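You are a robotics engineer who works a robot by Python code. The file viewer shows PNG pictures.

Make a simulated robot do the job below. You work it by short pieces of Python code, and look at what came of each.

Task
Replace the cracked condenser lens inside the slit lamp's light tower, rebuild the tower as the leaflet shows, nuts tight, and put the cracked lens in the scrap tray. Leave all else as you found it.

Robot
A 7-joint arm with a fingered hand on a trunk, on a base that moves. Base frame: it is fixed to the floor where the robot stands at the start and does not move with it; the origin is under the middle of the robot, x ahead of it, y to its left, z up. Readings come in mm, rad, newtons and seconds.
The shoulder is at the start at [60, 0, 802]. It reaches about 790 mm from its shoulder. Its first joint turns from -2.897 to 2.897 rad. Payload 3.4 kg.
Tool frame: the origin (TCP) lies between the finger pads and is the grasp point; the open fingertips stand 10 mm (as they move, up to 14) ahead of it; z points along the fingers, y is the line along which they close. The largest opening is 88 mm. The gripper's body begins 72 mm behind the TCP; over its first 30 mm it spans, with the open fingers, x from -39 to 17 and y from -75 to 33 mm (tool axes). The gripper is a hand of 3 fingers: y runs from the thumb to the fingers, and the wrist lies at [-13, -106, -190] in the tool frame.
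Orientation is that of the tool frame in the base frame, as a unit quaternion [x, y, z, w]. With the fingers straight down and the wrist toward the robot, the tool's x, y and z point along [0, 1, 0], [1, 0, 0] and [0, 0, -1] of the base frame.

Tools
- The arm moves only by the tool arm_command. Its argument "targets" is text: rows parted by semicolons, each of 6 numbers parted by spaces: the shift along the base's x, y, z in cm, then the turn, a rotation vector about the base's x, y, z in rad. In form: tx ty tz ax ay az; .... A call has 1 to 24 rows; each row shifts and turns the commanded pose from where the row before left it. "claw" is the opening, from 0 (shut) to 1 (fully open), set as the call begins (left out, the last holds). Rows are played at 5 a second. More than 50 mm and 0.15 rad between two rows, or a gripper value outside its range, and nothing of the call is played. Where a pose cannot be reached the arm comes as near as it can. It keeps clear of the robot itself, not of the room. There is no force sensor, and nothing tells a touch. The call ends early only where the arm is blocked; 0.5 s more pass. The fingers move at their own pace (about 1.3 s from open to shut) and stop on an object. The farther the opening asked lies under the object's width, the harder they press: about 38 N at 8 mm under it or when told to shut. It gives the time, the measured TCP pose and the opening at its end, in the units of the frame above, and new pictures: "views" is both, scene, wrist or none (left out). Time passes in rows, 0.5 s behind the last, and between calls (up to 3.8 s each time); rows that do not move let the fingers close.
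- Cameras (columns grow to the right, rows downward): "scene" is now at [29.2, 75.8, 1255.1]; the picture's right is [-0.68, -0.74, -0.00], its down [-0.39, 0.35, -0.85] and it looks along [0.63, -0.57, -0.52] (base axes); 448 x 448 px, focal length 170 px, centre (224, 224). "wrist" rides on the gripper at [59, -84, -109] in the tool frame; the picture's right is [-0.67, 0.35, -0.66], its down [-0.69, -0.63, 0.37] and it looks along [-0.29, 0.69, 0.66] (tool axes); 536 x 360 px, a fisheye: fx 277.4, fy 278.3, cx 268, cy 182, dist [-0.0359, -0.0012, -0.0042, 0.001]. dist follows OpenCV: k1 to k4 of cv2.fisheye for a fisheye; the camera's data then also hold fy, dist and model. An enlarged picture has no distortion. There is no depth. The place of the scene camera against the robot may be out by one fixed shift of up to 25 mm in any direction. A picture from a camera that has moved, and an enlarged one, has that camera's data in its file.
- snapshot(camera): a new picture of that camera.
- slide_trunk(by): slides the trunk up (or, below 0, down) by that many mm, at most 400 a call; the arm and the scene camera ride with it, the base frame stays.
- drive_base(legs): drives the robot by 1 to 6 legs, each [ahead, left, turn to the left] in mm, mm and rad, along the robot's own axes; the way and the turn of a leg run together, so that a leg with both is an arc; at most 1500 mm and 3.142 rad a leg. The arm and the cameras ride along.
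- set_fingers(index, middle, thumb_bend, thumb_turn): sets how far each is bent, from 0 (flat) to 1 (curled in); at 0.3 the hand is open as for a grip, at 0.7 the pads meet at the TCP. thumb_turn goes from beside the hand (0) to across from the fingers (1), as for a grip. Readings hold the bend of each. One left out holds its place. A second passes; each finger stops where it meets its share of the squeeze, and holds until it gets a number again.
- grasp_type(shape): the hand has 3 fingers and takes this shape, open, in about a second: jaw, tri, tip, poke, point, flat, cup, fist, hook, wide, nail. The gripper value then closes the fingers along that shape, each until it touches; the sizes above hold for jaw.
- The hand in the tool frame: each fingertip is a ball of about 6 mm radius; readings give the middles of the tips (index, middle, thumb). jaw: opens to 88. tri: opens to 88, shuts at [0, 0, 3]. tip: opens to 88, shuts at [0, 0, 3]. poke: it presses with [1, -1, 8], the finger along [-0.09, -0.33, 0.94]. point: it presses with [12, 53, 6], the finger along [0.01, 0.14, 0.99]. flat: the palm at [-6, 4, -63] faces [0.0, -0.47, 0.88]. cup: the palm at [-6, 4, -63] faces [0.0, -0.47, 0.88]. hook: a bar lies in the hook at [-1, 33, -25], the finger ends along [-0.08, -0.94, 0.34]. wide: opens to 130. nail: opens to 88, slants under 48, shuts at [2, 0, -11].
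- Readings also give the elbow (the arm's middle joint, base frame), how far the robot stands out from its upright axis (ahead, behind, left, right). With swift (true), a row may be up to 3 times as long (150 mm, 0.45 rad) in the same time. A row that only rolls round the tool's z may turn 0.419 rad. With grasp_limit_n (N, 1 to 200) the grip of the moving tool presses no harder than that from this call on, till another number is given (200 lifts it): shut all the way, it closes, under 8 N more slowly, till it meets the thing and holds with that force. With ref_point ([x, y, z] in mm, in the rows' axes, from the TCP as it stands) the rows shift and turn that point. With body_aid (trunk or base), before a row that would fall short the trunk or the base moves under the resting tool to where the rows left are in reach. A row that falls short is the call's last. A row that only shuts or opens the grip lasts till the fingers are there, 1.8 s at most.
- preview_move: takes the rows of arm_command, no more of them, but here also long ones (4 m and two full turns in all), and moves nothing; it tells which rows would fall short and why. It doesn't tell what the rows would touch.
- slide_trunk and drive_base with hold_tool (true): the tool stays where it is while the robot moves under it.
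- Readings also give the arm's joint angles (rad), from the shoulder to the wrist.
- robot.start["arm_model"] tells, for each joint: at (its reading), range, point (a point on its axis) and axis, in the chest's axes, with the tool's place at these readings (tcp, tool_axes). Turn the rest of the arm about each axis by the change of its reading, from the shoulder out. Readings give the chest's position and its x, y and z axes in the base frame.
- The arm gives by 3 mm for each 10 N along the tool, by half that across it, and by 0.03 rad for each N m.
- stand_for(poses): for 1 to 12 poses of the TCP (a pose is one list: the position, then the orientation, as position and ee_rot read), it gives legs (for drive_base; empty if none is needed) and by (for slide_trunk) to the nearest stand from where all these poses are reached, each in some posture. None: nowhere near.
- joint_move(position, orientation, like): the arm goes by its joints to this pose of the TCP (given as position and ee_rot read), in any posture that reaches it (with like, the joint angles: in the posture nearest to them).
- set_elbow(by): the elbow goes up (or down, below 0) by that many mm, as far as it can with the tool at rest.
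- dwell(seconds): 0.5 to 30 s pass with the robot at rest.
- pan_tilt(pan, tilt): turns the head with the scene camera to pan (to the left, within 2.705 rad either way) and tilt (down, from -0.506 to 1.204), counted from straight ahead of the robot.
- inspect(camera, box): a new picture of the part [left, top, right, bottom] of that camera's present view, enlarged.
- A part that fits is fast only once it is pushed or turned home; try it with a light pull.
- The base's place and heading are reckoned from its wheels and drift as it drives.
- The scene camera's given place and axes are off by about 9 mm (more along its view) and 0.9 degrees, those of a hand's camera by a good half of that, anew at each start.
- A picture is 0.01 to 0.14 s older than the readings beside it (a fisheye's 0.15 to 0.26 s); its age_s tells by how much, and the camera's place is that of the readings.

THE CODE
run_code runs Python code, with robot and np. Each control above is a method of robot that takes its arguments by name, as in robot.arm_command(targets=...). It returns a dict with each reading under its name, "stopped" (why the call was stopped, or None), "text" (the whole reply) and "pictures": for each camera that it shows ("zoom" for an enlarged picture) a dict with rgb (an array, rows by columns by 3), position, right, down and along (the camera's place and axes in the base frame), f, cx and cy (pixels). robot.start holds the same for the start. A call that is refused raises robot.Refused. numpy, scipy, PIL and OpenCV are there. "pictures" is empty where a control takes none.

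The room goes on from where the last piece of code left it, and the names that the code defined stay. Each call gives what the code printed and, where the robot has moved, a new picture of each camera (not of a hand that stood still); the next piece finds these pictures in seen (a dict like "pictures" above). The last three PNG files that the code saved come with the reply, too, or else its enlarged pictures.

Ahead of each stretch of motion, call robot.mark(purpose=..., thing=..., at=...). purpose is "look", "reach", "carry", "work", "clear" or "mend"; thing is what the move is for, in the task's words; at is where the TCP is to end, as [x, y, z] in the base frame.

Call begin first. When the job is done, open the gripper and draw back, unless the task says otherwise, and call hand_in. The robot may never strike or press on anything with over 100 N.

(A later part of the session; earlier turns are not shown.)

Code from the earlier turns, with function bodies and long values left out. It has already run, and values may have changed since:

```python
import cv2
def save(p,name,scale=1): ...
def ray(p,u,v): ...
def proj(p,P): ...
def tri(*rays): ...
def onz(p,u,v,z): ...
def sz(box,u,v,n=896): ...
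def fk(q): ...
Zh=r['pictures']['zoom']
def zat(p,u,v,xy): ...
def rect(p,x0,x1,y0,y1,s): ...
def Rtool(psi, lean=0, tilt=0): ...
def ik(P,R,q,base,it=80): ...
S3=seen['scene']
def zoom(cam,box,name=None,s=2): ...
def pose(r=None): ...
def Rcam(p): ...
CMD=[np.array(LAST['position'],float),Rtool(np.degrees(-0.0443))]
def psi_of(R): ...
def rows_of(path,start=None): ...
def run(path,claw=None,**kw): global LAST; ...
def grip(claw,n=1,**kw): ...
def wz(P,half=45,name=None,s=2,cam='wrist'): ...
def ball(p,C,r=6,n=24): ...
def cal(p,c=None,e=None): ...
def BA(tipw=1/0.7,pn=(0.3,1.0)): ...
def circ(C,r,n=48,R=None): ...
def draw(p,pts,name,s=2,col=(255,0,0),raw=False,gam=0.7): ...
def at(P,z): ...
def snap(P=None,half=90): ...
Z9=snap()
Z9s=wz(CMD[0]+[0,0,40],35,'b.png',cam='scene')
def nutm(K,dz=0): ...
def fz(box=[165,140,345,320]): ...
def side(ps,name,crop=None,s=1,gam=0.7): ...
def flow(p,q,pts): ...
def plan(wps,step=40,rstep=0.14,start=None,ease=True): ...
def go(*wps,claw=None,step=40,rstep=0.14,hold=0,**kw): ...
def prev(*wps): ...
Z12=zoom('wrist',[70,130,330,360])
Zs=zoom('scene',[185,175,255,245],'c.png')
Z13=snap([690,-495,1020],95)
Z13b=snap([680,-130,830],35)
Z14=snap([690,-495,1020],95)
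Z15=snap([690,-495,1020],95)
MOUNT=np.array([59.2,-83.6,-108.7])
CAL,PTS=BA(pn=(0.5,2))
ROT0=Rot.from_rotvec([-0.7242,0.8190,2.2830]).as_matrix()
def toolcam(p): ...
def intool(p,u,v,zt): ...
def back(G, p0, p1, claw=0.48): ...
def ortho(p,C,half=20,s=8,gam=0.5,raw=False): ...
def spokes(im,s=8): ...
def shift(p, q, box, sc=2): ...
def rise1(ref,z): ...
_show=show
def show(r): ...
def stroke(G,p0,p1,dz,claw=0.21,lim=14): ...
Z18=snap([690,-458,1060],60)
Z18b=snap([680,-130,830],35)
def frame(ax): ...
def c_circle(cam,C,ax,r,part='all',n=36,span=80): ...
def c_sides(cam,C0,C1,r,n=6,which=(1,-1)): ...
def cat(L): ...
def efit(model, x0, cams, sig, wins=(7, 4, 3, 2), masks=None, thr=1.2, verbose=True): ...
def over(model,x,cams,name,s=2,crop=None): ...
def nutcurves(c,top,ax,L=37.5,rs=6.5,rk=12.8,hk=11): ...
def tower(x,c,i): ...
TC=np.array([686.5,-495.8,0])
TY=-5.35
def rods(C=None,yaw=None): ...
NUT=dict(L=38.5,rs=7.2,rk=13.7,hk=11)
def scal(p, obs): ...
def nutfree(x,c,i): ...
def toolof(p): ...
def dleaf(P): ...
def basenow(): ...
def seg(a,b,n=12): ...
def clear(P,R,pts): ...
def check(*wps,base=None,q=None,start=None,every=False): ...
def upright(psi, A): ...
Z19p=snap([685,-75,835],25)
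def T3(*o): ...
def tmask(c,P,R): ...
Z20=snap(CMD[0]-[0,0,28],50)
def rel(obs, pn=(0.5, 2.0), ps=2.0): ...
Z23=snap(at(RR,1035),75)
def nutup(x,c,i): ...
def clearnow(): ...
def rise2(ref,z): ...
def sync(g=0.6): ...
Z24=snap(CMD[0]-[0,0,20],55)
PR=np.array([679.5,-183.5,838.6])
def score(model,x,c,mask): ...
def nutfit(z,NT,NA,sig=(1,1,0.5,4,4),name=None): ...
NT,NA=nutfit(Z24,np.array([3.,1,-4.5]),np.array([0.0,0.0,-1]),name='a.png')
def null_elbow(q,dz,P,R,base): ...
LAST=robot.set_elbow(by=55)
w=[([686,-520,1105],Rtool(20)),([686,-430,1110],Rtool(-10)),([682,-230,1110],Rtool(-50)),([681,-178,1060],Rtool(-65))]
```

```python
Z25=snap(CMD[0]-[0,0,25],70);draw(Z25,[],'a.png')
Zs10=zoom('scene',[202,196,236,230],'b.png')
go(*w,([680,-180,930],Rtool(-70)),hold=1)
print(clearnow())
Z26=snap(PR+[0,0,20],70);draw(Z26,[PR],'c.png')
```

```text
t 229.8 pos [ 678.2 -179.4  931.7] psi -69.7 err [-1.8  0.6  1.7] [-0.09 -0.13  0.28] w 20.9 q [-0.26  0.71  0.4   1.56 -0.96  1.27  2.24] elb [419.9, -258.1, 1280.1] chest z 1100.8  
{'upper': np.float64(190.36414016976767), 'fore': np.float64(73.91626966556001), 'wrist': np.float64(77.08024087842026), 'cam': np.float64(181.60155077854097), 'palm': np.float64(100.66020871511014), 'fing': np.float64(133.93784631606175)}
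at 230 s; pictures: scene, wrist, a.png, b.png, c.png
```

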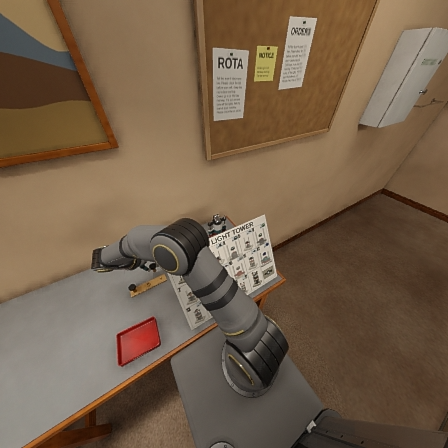

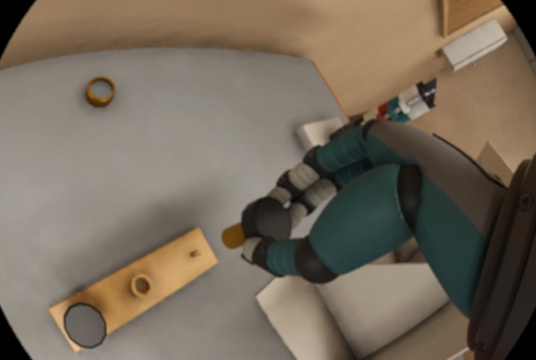

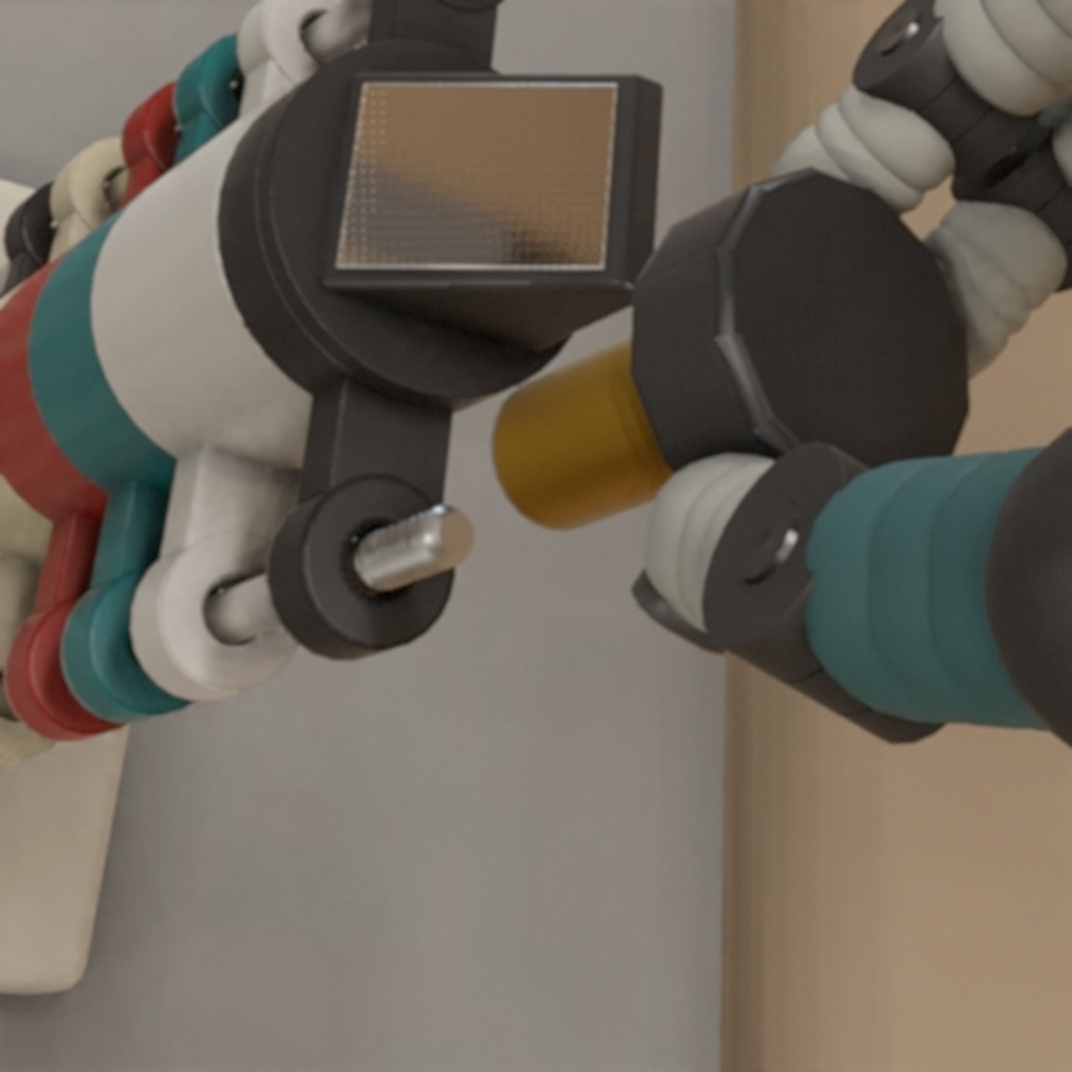

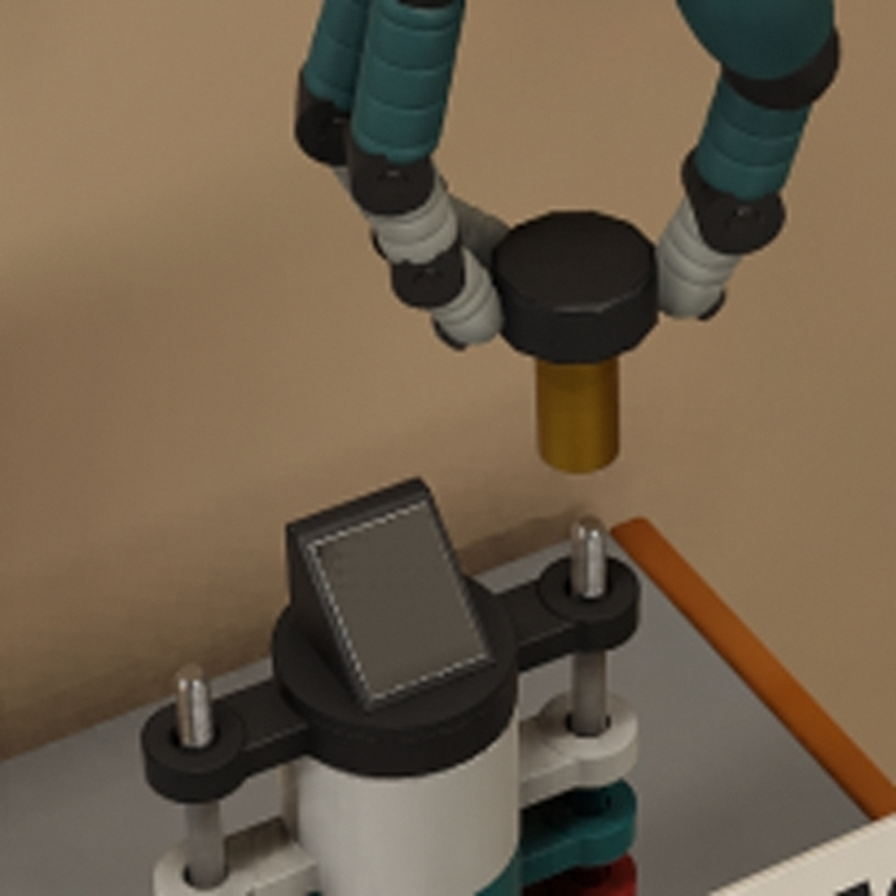

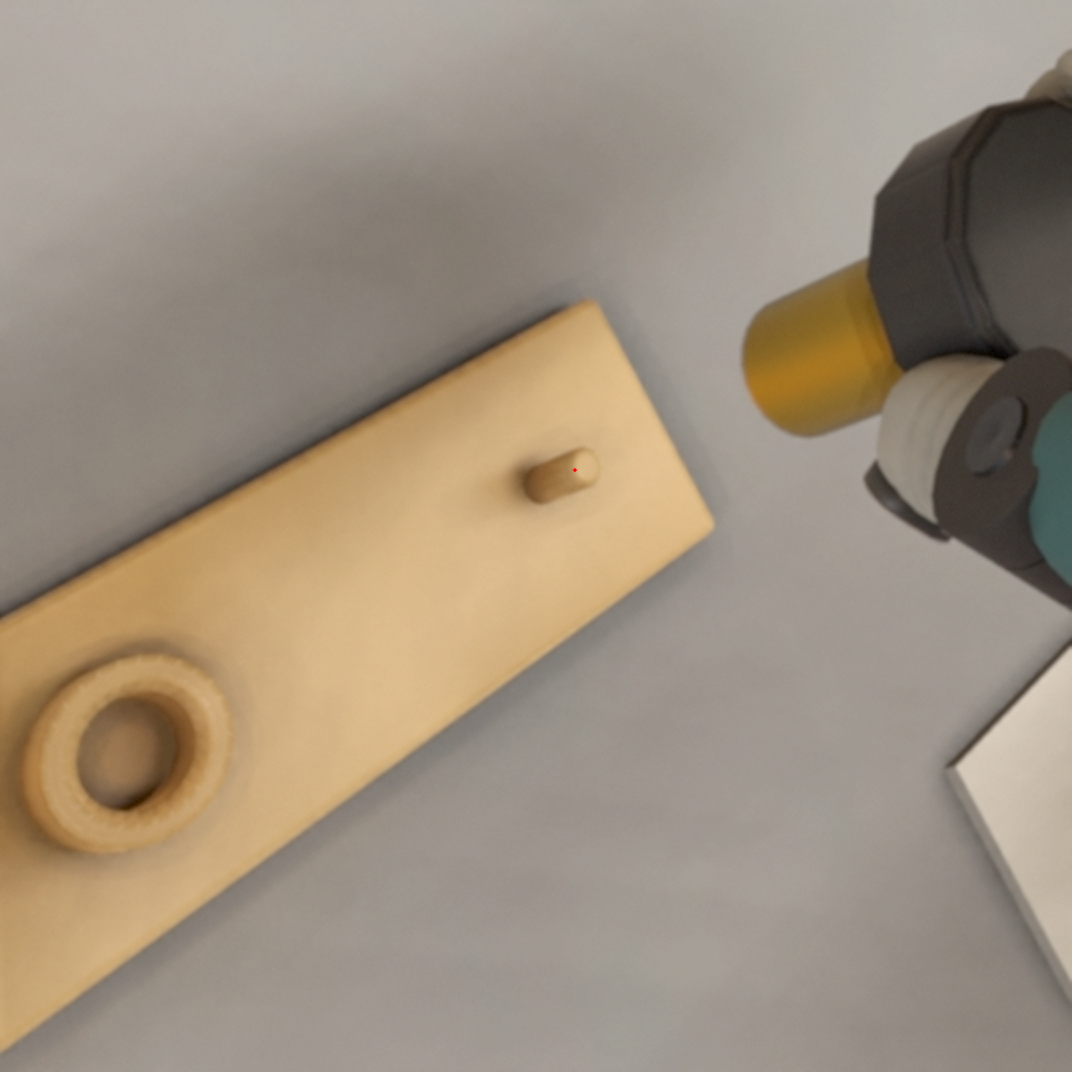

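```python
c25=cal(Z25);rt=onz(c25,452/2,536/2,1031);rf=onz(c25,378/2,565/2,1016.5);print(rt,rf)
s10=scal(Zs10,[(rt,(589,526))]);print(proj(s10,rf)*2)
P,R=toolof(Z25);A=R@NA
x=efit(nutfree,np.r_[P+R@(NT+[-1,1.4,1.8]),100*A[:2]/A[2]],[c25,s10],[3,3,3,5,5],wins=(8,5,3,2),masks=[[tmask(c25,P,R)],None])
over(nutfree,x,[c25,s10],'a.png',1.5)
a=np.array([x[3]/100,x[4]/100,1]);a/=np.linalg.norm(a);NT2,NA2=R.T@(x[:3]-P),R.T@a;print(NT2,NA2,NT2-NUT['L']*NA2)
Z26n=snap(CMD[0]-[0,0,15],50);NT,NA=nutfit(Z26n,NT2,NA2,sig=(1,1,0.1,4,4),name='b.png')
Xw,Xr=rel([(Z13b,dict(top=(570,822),foot=(543,865))),(Z18b,dict(top=(537,795),foot=(501,840))),(Z26,dict(top=(586,466),foot=(541,485)))],ps=3)
```

```text
[ 683.3 -535.8 1031. ] [ 683.5 -535.9 1016.5]
scene shift [[-36.1 -70.6]]
[[588.25116821 588.4901437 ]]
fit [ 682.55 -531.78 1090.18    3.06    2.03] sd [0.07 0.06 0.06 0.23 0.21] rms 0.77 n 128
[ 3.25804084  0.50509927 -5.12736641] [-0.01860905  0.0307106  -0.99935507] [ 3.97448912 -0.67725864 33.34780392]
score 18.5 top [ 4.76  0.14 -5.25] axis [-0.011  0.031 -0.999] bottom [ 5.2  -1.05 33.23]
cost 1.9 6 E [[0.2, 0.1, 0.1, 0.9, -1.1, -0.8], [-0.1, -0.1, -0.1, -1.0, 0.7, 0.4], [-0.1, 0.0, -0.0, 0.1, 0.2, -0.1]]
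foot [ 679.  -184.4  828.1] rel [ 679.2 -184.4  828.1]
top [ 678.9 -184.6  839.3] rel [ 679.  -184.7  839.3]
at 230 s; pictures: a.png, b.png
```

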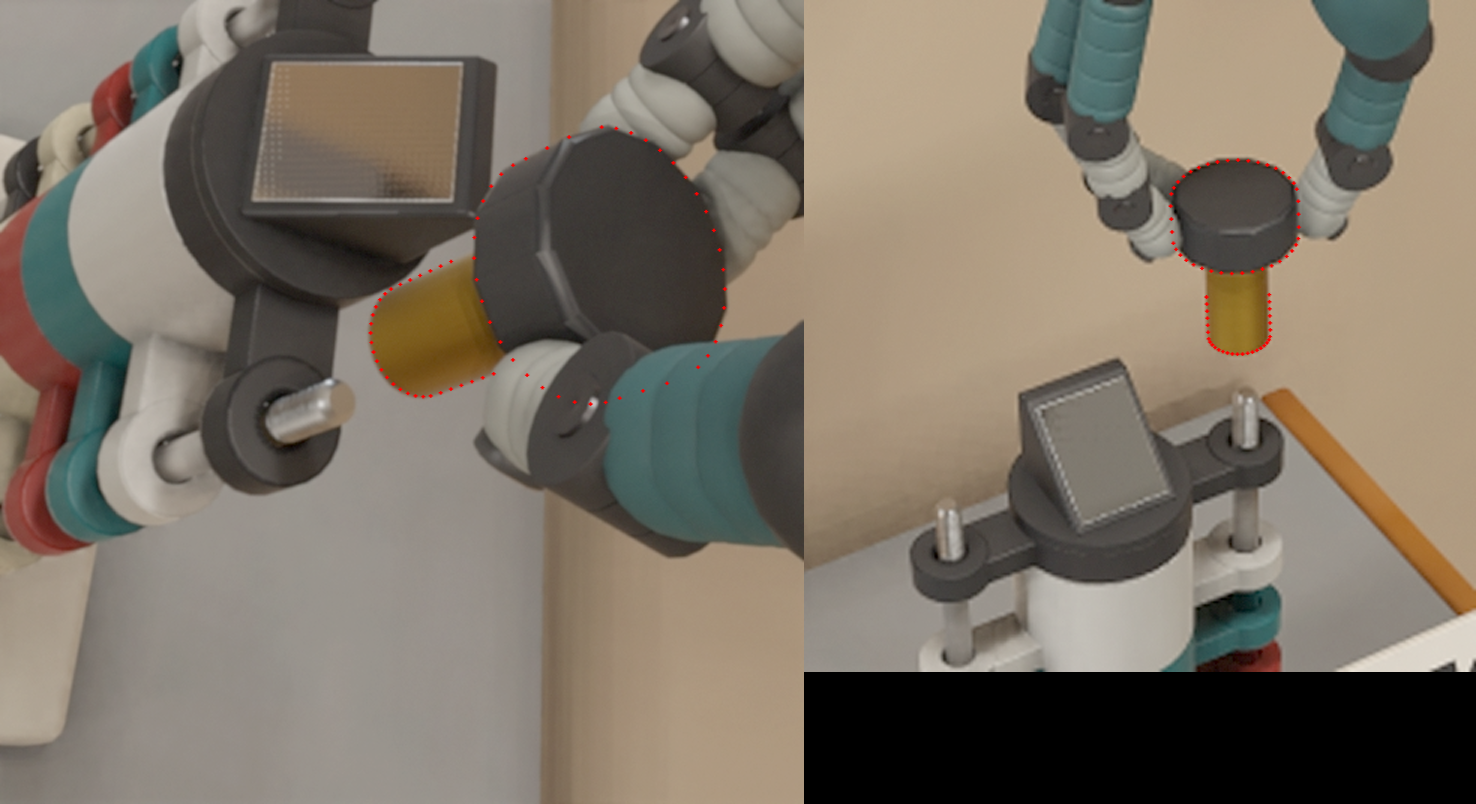

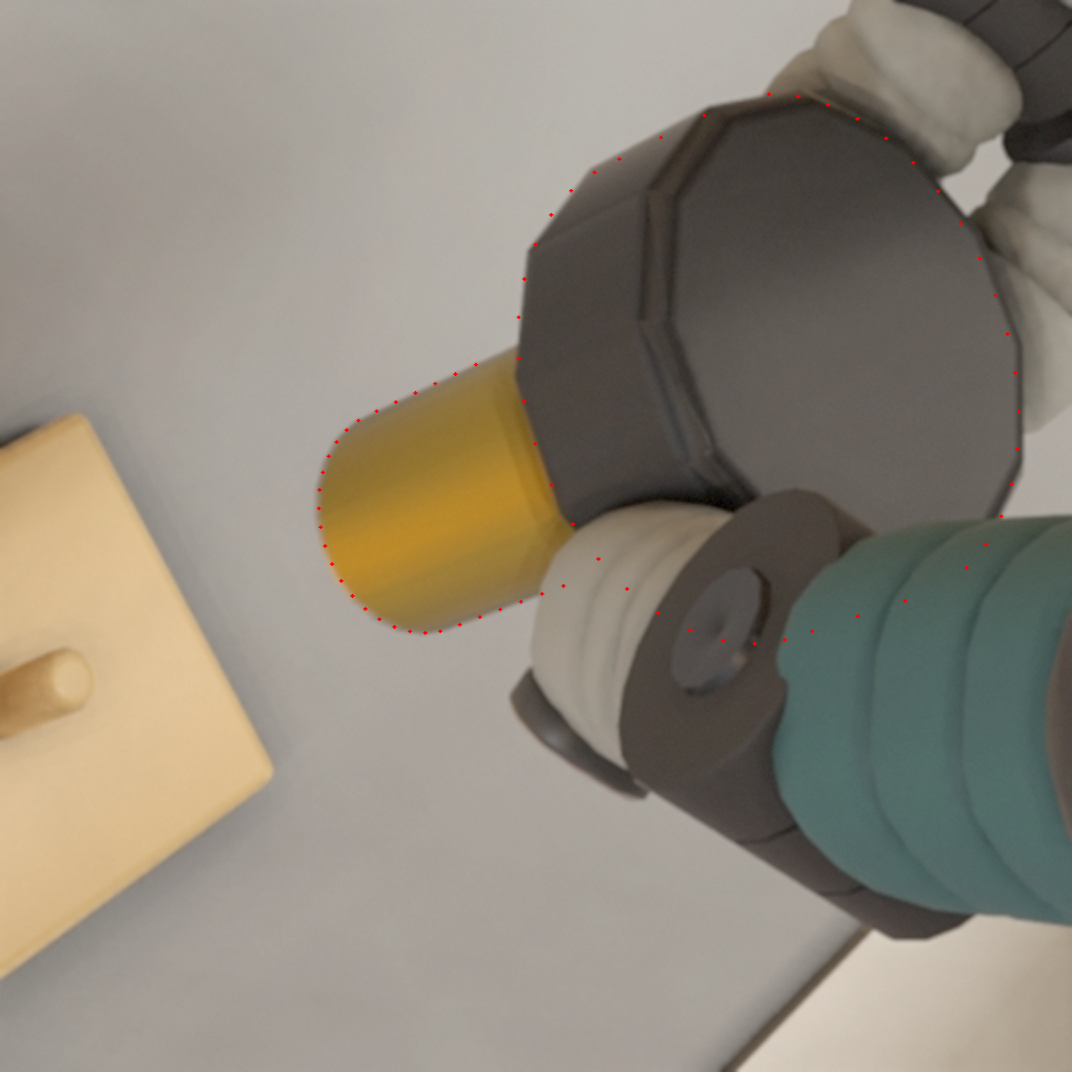

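```python
NB=NT-NUT['L']*NA;PR=np.array([679.1,-184.5,839.0])
P,R=toolof(Z26);CMD[0]=CMD[0]+0.5*((P+pose()[0])/2-CMD[0])
Rp=upright(-70,NA)
go((PR+[0,0,4]-Rp@NB,Rp,20),hold=1);print(clearnow())
Z27=snap(CMD[0]-[0,0,28],50);NT,NA=nutfit(Z27,NT,NA,sig=(1,1,0.1,4,4));NB=NT-NUT['L']*NA
P,R=toolof(Z27);print('bottom',P+R@NB)
draw(Z27,np.vstack([circ(PR,2.8,16),circ(PR-[0,0,11],2.8,16),circ(P+R@NB,6.9)]),'a.png')
Zs11=wz(PR+[0,0,15],14,'b.png',cam='scene')
```

```text
t 231.2 pos [ 674.8 -185.9  875.3] psi -70.0 err [ 0.2  0.3 -1. ] [ 0.16 -0.09  0.04] w 20.7 q [-0.3   0.82  0.35  1.57 -1.02  1.2   2.34] elb [438.9, -246.8, 1256.5] chest z 1100.8  
{'upper': np.float64(163.96647662734605), 'fore': np.float64(47.00181738411996), 'wrist': np.float64(92.14204420705161), 'cam': np.float64(194.25243644471954), 'palm': np.float64(120.4610549385163), 'fing': np.float64(153.78650286803082)}
score 16.7 top [ 4.46 -0.06 -5.2 ] axis [-0.01  0.02 -1.  ] bottom [ 4.85 -0.82 33.29]
bottom [ 677.96979768 -184.88360805  842.72615046]
at 231 s; pictures: scene, wrist, a.png, b.png
```

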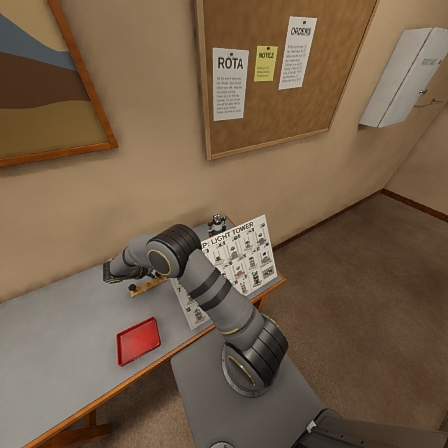

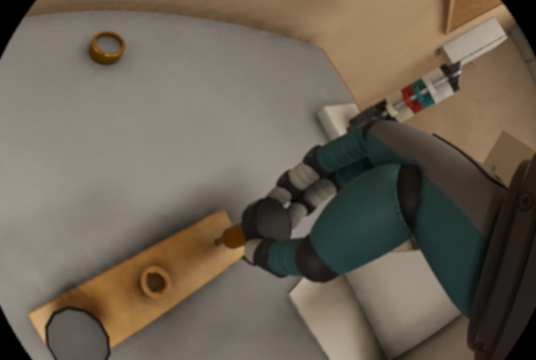

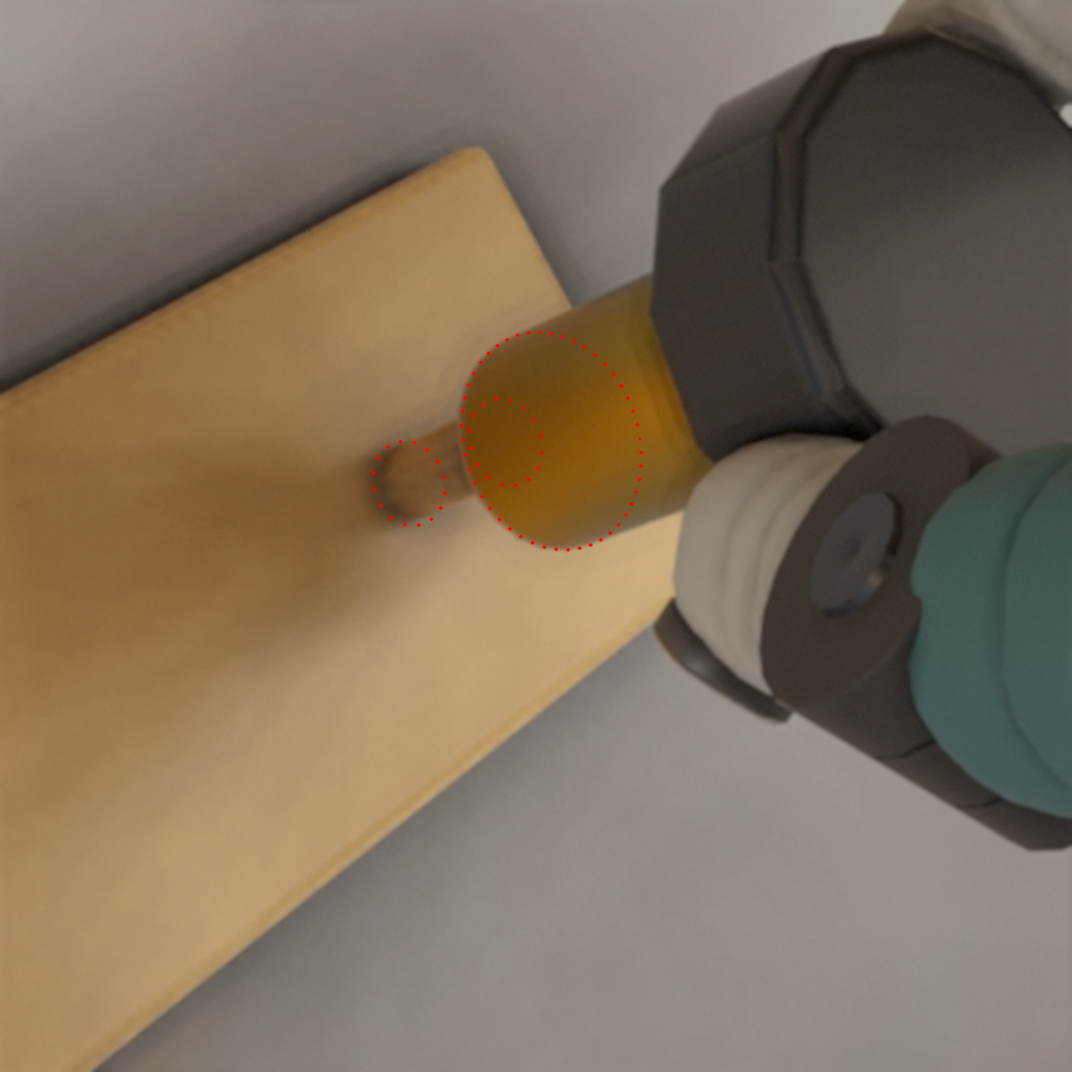

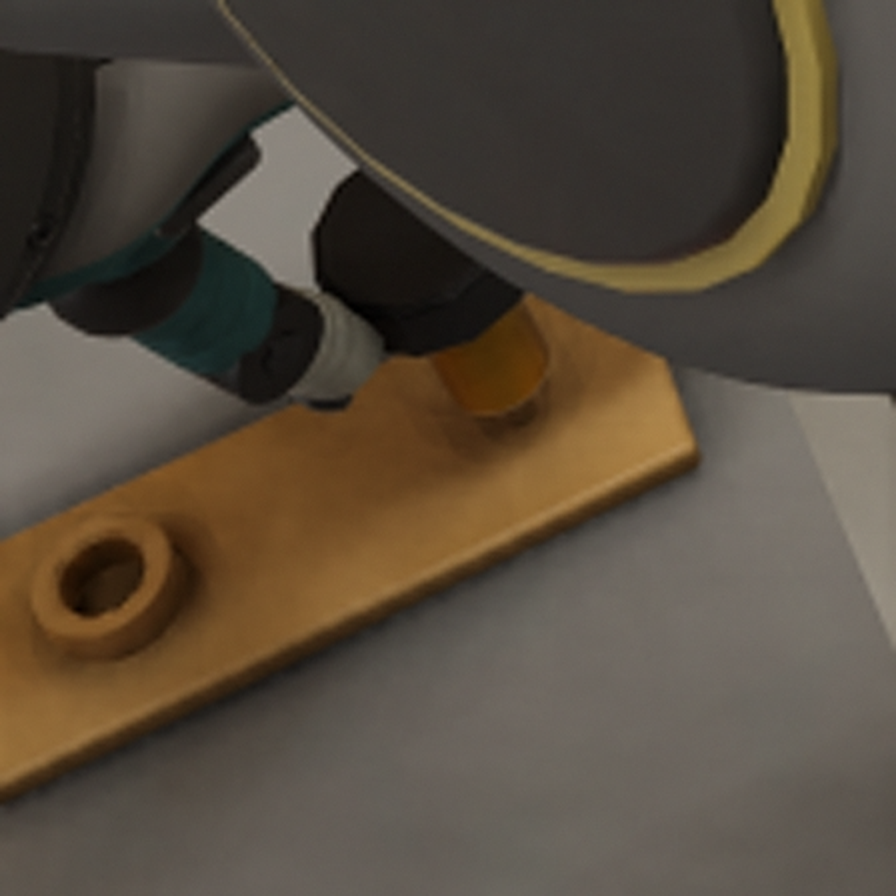

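```python
p0=CMD[0]+[1.2,0.3,0];Rp=CMD[1]
go((p0-[0,0,2],Rp),(p0-[0,0,14.5],Rp,5),hold=1)
Z28=snap(CMD[0]-[0,0,20],50);nt,na=nutfit(Z28,NT,NA,sig=(1,1,0.1,4,4),name='a.png')
P,R=toolof(Z28);print('bottom',P+R@(nt-NUT['L']*na))
```

```text
t 232.5 pos [ 676.5 -186.6  862.4] psi -70.0 err [ 0.7 -0.7  0.6] [ 0.18 -0.2   0.04] w 20.7 q [-0.29  0.87  0.36  1.56 -1.05  1.19  2.37] elb [442.3, -242.7, 1244.6] chest z 1101.4  
score 17.5 top [ 3.63  0.16 -5.27] axis [-0.024  0.035 -0.999] bottom [ 4.58 -1.19 33.19]
bottom [ 678.92020199 -184.02633276  827.96308976]
at 233 s; pictures: scene, wrist, a.png
```

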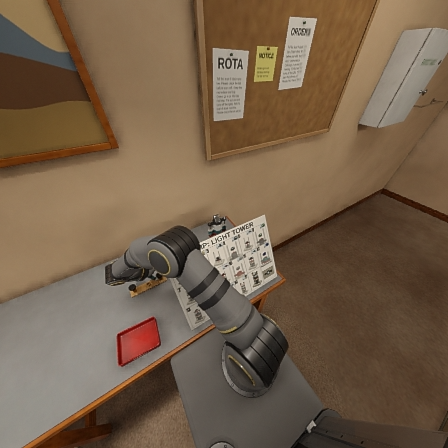

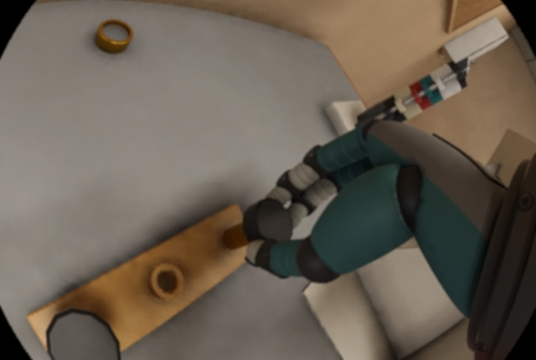

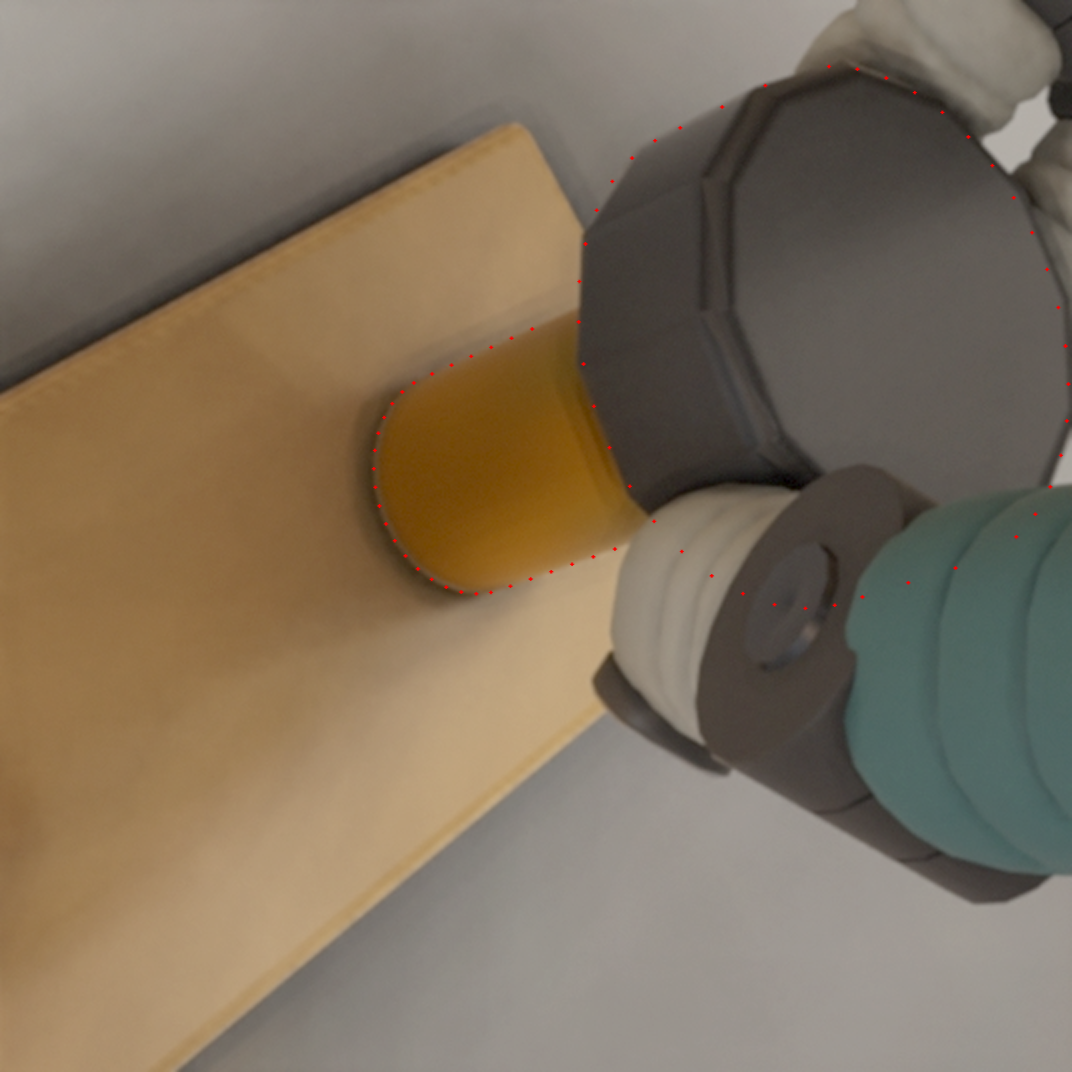

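```python
NUT2=dict(cmd=[CMD[0].copy(),CMD[1].copy()],pic=Z28)
def toolover(p,P,R,obs,pts,name,s=2):
    q=scal(p,[(P+R@np.array(t,float),uv) for t,uv in obs])
    im=cv2.resize((255*(p['rgb']/255.)**0.6).astype(np.uint8),None,fx=s,fy=s,interpolation=cv2.INTER_CUBIC).copy()
    for T,col in pts:
        for u,v in proj(q,P+np.array(T,float)@R.T): cv2.circle(im,(int(u*s),int(v*s)),1,col,-1)
    save(im,name);return q
ax7=np.array([0,0.601,0.799]);Wr=np.array([-13,-106,-190.])
def ring(d,r): 
    a,b,_=frame(ax7);t=np.linspace(0,6.283,60);return Wr+d*ax7+r*(np.outer(np.cos(t),a)+np.outer(np.sin(t),b))
pd=np.array([0,0.88,0.47]);pn=np.array([0,-0.47,0.88]);p0=np.array([0,4,-63.])-10*pn
lines=[(np.array([p0+[x,0,0]+pd*t for t in np.arange(-70,30,3.)]),col) for x,col in ((17,(0,255,0)),(-24,(255,255,0)),(-39,(255,0,0)))]
pts=lines+[(ring(95,32),(0,255,255)),(ring(75,32),(0,255,255)),([MOUNT,MOUNT-30*ROT0[:,2]],(255,0,255))]
q9=toolover(Z9s,*Z9['tool'],[([5,15.2,3.1],(403,524)),([2.3,-17.3,1.9],(497,503))],pts,'a.png')
q12=toolover(Zs,*Z12['tool'],[([3.2,-16.5,-7.7],(391,523)),([-1.4,25.8,-13.5],(268,548))],pts,'b.png')
qh=toolover(Zh,np.array([319.8,-254.5,1393.6]),Rtool(0),[([4.7,48.8,1.7],(92,812))],pts,'c.png')
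```

```text
scene shift [[-16.7 -38.9]
 [-18.4 -36.3]]
scene shift [[ -9.2 -37.9]
 [ -9.3 -37.8]]
scene shift [[-16.8 -22.1]]
at 233 s; pictures: a.png, b.png, c.png
```

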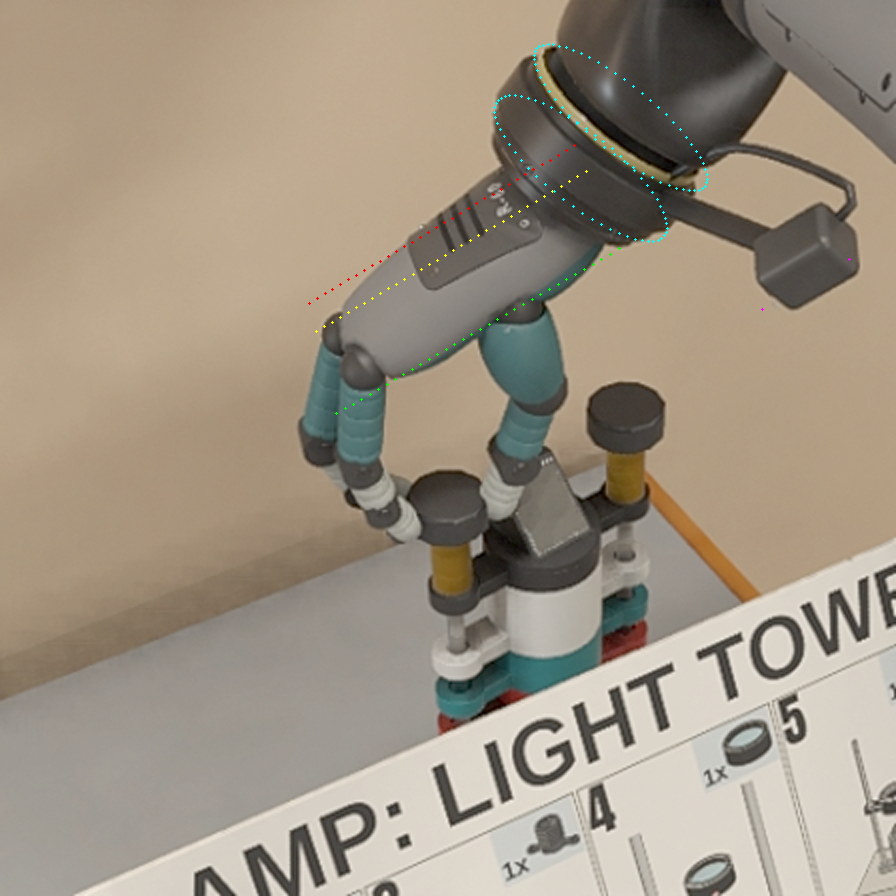

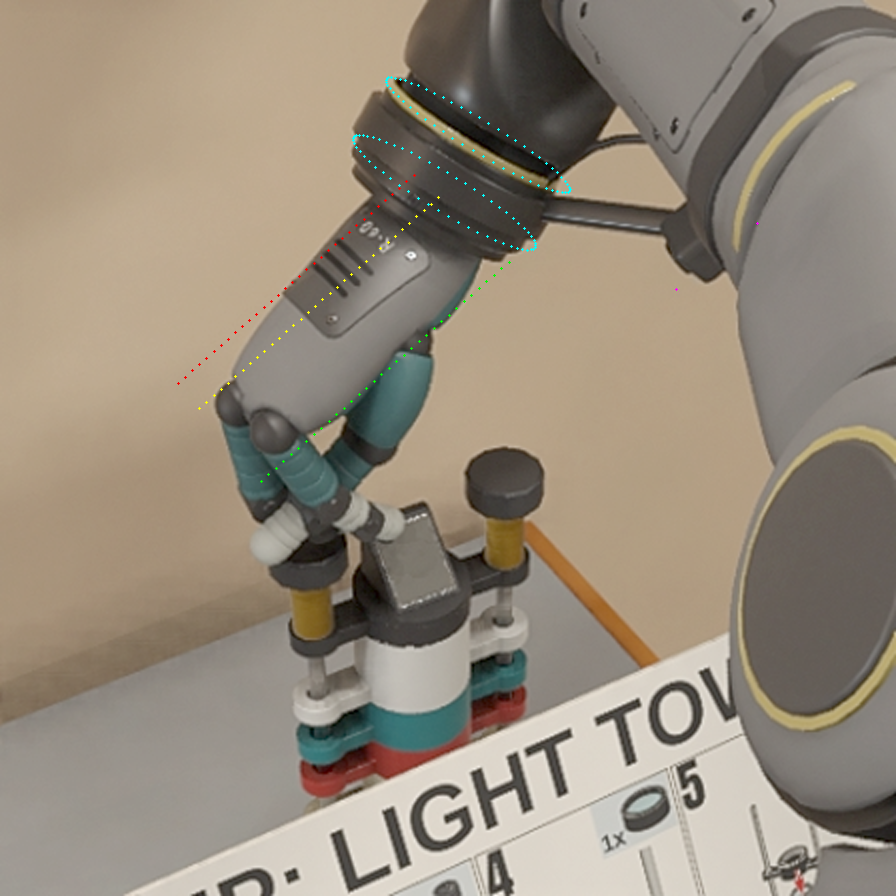

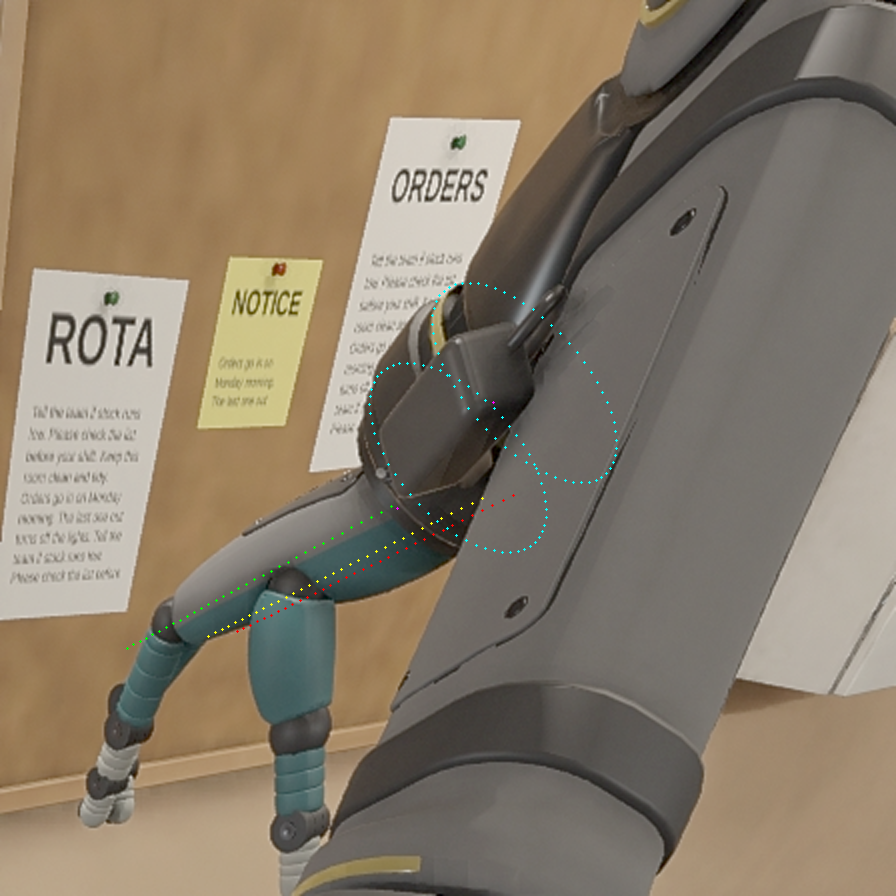

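```python
def clear(P,R,pts):
    T=lambda v:P+R@np.array(v,float)
    return dict(upper=dleaf(seg(pts[1],pts[3])).min()-48,fore=dleaf(seg(pts[3],pts[5],25)).min()-42,wrist=dleaf(seg(pts[5],T([-13,-46,-110]))).min()-37,cam=dleaf(T([63,-94,-118]))[0]-21,palm=dleaf(seg(T([-8,-55,-115]),T([-5,25,-75]))).min()-24,fing=min(dleaf(seg(T([0,y,-70]),T([0,y,0]))).min() for y in(-45,50))-14)
print('tray',[onz(S3,u,v,850) for u,v in [(117,334),(156,318),(160,345),(119,364)]],'pegL by scene',onz(S3,135.5,291,839))
robot.mark(purpose='clear',thing='right nut',at=list(CMD[0]+[0,0,40]))
grip(0.52,n=2);Z29=snap(CMD[0]-[0,0,20],50)
RT=Rtool(TY)
def tcp_for(C,R,off=(-1.5,0,0)): return np.array(C,float)-R@np.array(off,float)
GM=tcp_for(at(TC,1015.3),RT)
robot.mark(purpose='reach',thing='mirror head',at=list(GM))
w=[(CMD[0]+[0,0,45],CMD[1],25),([682,-182,1040],Rtool(-65)),([684,-240,1095],Rtool(-50)),([686,-440,1090],Rtool(-15)),(GM+[0,0,50],RT)]
q=check(*w)
for z in (1015,990,966,946): check((at(GM,z),RT),q=q,start=w[-1])
go(w[0]);go(*w[1:],claw=0.68,hold=1)
Z30=snap(at(TC,1010),95)
draw(Z30,np.vstack([circ(at(TC,z),21) for z in (1018.5,1005.8)]+[circ(at(r_,1031),3,12) for r_ in rods()]),'a.png')
```

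```text
tray [array([562.1,   3.9, 850. ]), array([ 537.1, -124.8,  850. ]), array([ 447.2, -109.7,  850. ]), array([470.3,  13. , 850. ])] pegL by scene [694.6 -84.8 839. ]
t 234.1 pos [ 676.1 -186.   859.7] psi -70.0 err [ 0.3 -0.1 -2.1] [ 0.16 -0.09  0.04] w 44.7 q [-0.29  0.87  0.36  1.56 -1.05  1.19  2.37] elb [441.6, -247.1, 1244.8] chest z 1101.3  
{'upper': 166, 'fore': 49, 'wrist': 73, 'cam': 84, 'palm': 86, 'fing': 70, '-err': 0, 'q6': 56, 'q4': 149} end q [ 0.78  0.25  0.38  1.74  0.26  0.58 -0.57] elbow [ 308. -372. 1346.]
{'upper': 244, 'fore': 79, 'wrist': 55, 'cam': 41, 'palm': 65, 'fing': 74, '-err': 0, 'q6': 43, 'q4': 177} end q [ 0.79  0.33  0.39  1.82  0.28  0.43 -0.63] elbow [ 320. -386. 1338.]
{'upper': 244, 'fore': 55, 'wrist': 40, 'cam': 26, 'palm': 56, 'fing': 74, '-err': 0, 'q6': 36, 'q4': 177} end q [ 0.8   0.38  0.4   1.85  0.29  0.36 -0.66] elbow [ 327. -395. 1332.]
{'upper': 244, 'fore': 32, 'wrist': 26, 'cam': 21, 'palm': 54, 'fing': 74, '-err': 0, 'q6': 29, 'q4': 178} end q [ 0.81  0.43  0.41  1.87  0.3   0.29 -0.69] elbow [ 335. -404. 1325.]
{'upper': 244, 'fore': 14, 'wrist': 14, 'cam': 21, 'palm': 54, 'fing': 74, '-err': 0, 'q6': 24, 'q4': 178} end q [ 0.81  0.48  0.42  1.88  0.3   0.24 -0.72] elbow [ 341. -413. 1319.]
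t 235.2 pos [ 677.  -186.3  906. ] psi -70.0 err [ 1.2 -0.4 -0.8] [ 0.16 -0.09  0.04] w 44.7 q [-0.27  0.76  0.38  1.57 -1.    1.25  2.29] elb [431.4, -251.9, 1268.6] chest z 1101.3  
t 239.3 pos [ 685.9 -494.1 1064.3] psi -5.5 err [-0.7  0.2 -1. ] [ 0.24 -0.09 -0.16] w 57.9 q [ 0.76  0.25  0.35  1.74  0.28  0.58 -0.58] elb [311.0, -371.4, 1346.1] chest z 1099.8
at 239 s; pictures: scene, wrist, a.png
```

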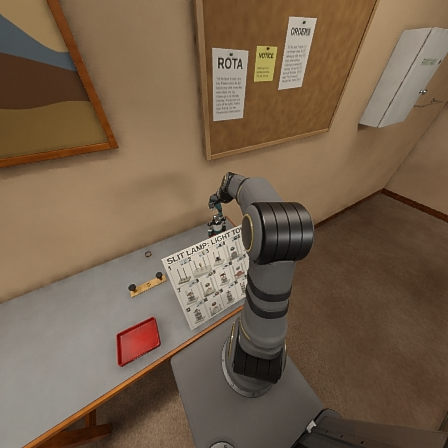

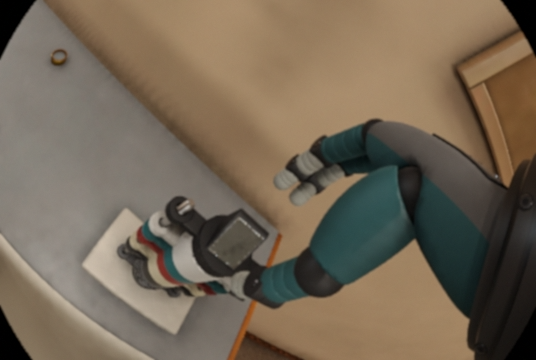

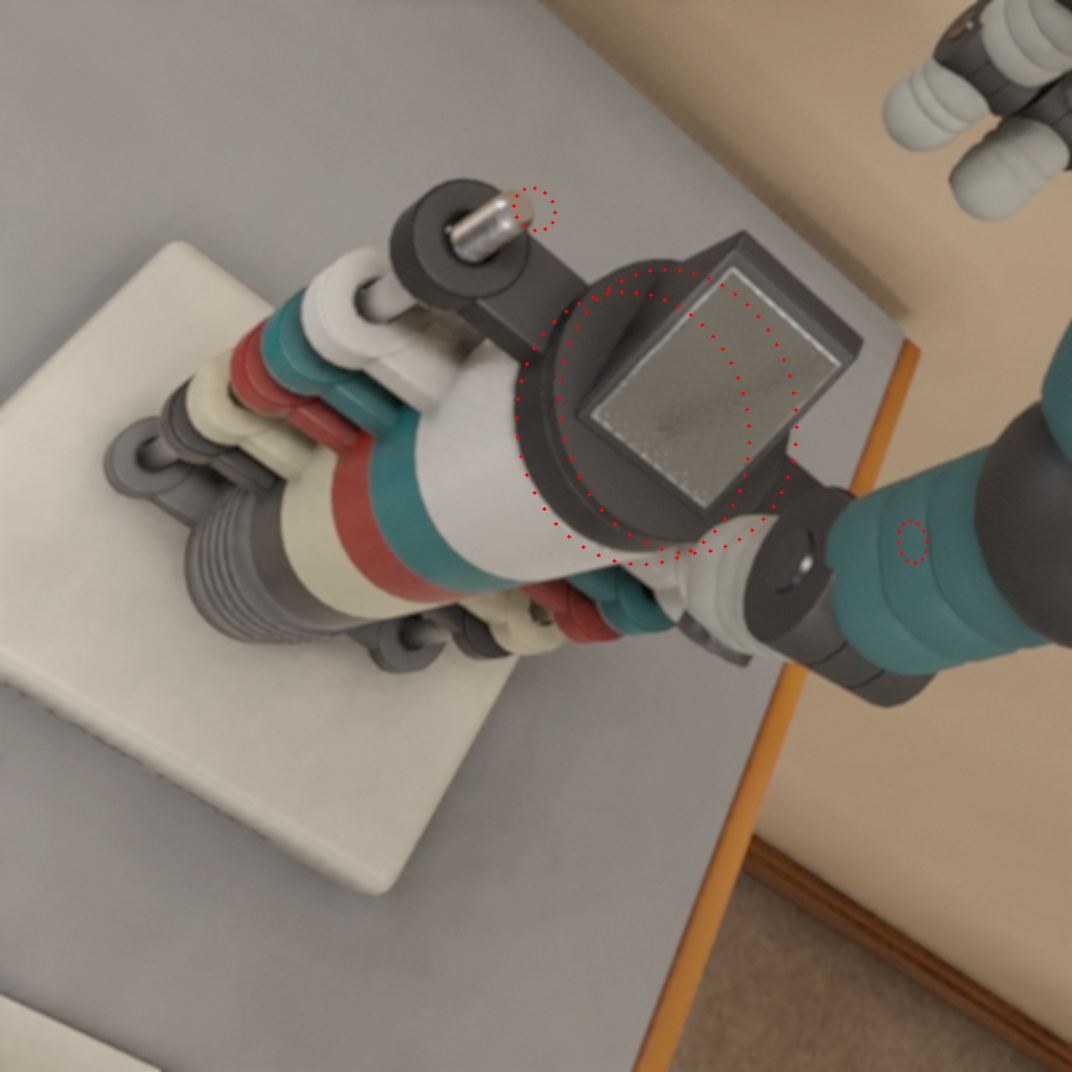

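```python
VIEWS={'13':Z13,'14':Z14,'15':Z15,'18':Z18,'23':Z23,'24':Z24,'25':Z25,'30':Z30,'13b':Z13b,'19p':Z19p,'20':Z20,'26':Z26}
OBS={'k1':{'13':(795,238),'14':(545,337),'15':(750,652)},'k2':{'13':(737,850),'15':(817,201),'23':(724,385)},
 'mTL':{'13':(768,448),'14':(648,346),'15':(673,467),'18':(511,901),'23':(518,940)},'mTR':{'13':(752,609),'14':(752,372),'15':(699,347),'23':(546,671)},
 'mBL':{'13':(587,445),'14':(568,496),'15':(709,544),'18':(149,839),'23':(597,953)},'mBR':{'13':(560,604),'23':(616,720)},
 'nTL':{'25':(617,84),'30':(735,268)},'nTR':{'25':(604,268),'24':(545,217),'30':(840,364)},'nBL':{'25':(363,83),'30':(591,415)},'nBR':{'25':(336,267),'24':(191,216),'30':(704,507)},
 'e1':{'13':(350,432),'14':(79,515),'15':(221,829),'30':(156,454)},'e2':{'13':(263,764),'23':(33,648),'30':(417,632)},
 'r1':{'18':(440,531),'30':(517,209)},
 'w1':{'13':(580,332),'14':(316,423),'15':(487,740),'18':(182,620),'30':(378,300)},'w2':{'13':(497,803),'15':(591,355),'23':(381,517),'25':(235,610)},
 'pf':{'13b':(688,377),'19p':(603,485),'20':(390,482)},'pc1':{'13b':(806,366),'19p':(142,326),'20':(42,333)},'pc2':{'13b':(604,240),'19p':(368,958),'20':(232,850)},
 'pR':{'13b':(570,822),'26':(586,466)}}
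CAL0=CAL.copy()
BA(0.001,pn=(0.5,2));CALn,PTS=BA(pn=(0.5,2))
```

```text
cal [-2.63  1.45 -2.91 -0.1   1.46  2.2 ] sd [2.36 1.29 2.33 2.62 2.95 2.73] cost 97.7 81
E [[ 0.41  0.1  -0.54  0.34 -1.29 -0.08]
 [ 0.18 -0.09  0.69  1.26 -1.08  0.06]
 [ 0.68  0.26 -0.13 -0.39 -0.31  2.53]
 [-0.81 -0.05 -0.83 -1.31  1.65  0.03]
 [-0.47  0.2   0.48 -0.92  1.45 -1.  ]
 [ 0.   -0.33 -0.17 -1.04  0.25 -0.51]
 [-0.24  0.44 -0.01  1.34  0.78  0.69]
 [ 0.26 -0.54  0.52 -1.64  0.17 -0.94]
 [ 0.1  -0.03 -0.05 -0.73 -0.67 -0.92]
 [ 0.26  0.2   0.04  0.29 -1.12  0.36]
 [-0.37 -0.17  0.    0.18  1.19 -0.44]
 [ 0.   -0.    0.   -0.   -0.01  0.01]]
k1 [ 690.4 -458.1 1058.1] [0.3 0.4 3.6]
k2 [ 683.6 -534.6 1056.5] [0.4 0.4 3.6]
mTL [ 696.4 -486.9 1043.6] [0.3 0.3 3.6]
mTR [ 694.4 -508.7 1043. ] [0.3 0.3 3.6]
mBL [ 675.9 -485.  1024.4] [0.3 0.3 3.6]
mBR [ 673.8 -506.9 1023.9] [0.4 0.3 3.6]
nTL [ 696.7 -485.7 1043.7] [0.5 0.4 3.6]
nTR [ 695.2 -507.7 1043.3] [0.4 0.4 3.6]
nBL [ 676.  -483.7 1024. ] [0.4 0.4 3.6]
nBR [ 674.4 -505.9 1023.8] [0.4 0.4 3.6]
e1 [ 691.2 -457.3  847.5] [0.5 0.5 4.7]
e2 [ 684.2 -534.6  850.8] [0.5 0.6 4.8]
r1 [ 690.9 -457.9 1032. ] [0.5 0.4 3.7]
w1 [ 690.7 -457.5  985.2] [0.3 0.4 3.7]
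w2 [ 684.3 -534.2  985.4] [0.4 0.4 3.7]
pf [685.2 -75.  829.4] [0.5 0.8 3.6]
pc1 [703.9 -56.6 828.1] [0.6 0.8 3.6]
pc2 [669.1 -55.  828.1] [0.6 0.8 3.6]
pR [ 678.4 -185.8  840.6] [0.5 0.8 3.6]
cal [-5.73  2.48 -1.    0.3   3.23  1.22] sd [0.58 0.5  0.93 2.57 2.84 2.65] cost 120.3 81
E [[ 0.55 -0.02 -0.48  0.49 -1.34 -0.25]
 [ 0.02 -0.08  0.66  1.49 -0.84 -0.26]
 [ 0.55  0.6  -0.22  0.02 -0.22  1.85]
 [-0.68 -0.09 -0.75 -1.3   1.32 -0.06]
 [-0.54  0.35  0.47 -0.56  1.68 -1.3 ]
 [ 0.11 -0.45 -0.15 -1.34 -0.05 -0.83]
 [-0.16  0.32  0.04  0.94  0.48  0.37]
 [ 0.14 -0.63  0.44 -1.67  0.26 -1.23]
 [ 0.22 -0.06 -0.05 -0.86 -1.31 -1.7 ]
 [ 0.19  0.24  0.04  0.45 -0.85  0.31]
 [-0.39 -0.19  0.01  0.13  1.21 -0.5 ]
 [-0.02  0.01 -0.    0.02  0.07 -0.04]]
k1 [ 690.4 -457.8 1054. ] [0.3 0.4 0.6]
k2 [ 683.6 -534.8 1052.4] [0.4 0.4 0.6]
mTL [ 696.5 -486.7 1039.4] [0.3 0.3 0.6]
mTR [ 694.5 -508.7 1038.8] [0.3 0.3 0.7]
mBL [ 675.8 -484.9 1020.2] [0.3 0.3 0.8]
mBR [ 673.7 -506.9 1019.7] [0.4 0.3 0.8]
nTL [ 696.7 -485.4 1039.6] [0.5 0.4 0.8]
nTR [ 695.2 -507.4 1039.2] [0.4 0.4 0.7]
nBL [ 676.  -483.4 1019.9] [0.4 0.4 0.9]
nBR [ 674.3 -505.7 1019.6] [0.4 0.3 0.8]
e1 [ 691.2 -457.   843.6] [0.5 0.5 2.7]
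e2 [ 684.2 -534.5  847. ] [0.5 0.6 2.8]
r1 [ 691.1 -457.5 1027.6] [0.5 0.4 1. ]
w1 [ 690.8 -457.2  980.9] [0.3 0.4 1. ]
w2 [ 684.3 -534.2  981.2] [0.3 0.4 1. ]
pf [685.7 -74.8 825.8] [0.5 0.8 1.2]
pc1 [704.3 -56.3 824.5] [0.5 0.8 1.3]
pc2 [669.5 -54.7 824.5] [0.6 0.8 1.2]
pR [ 678.8 -185.5  837. ] [0.5 0.8 1.2]
at 239 s; pictures: none, as the robot has not moved
```

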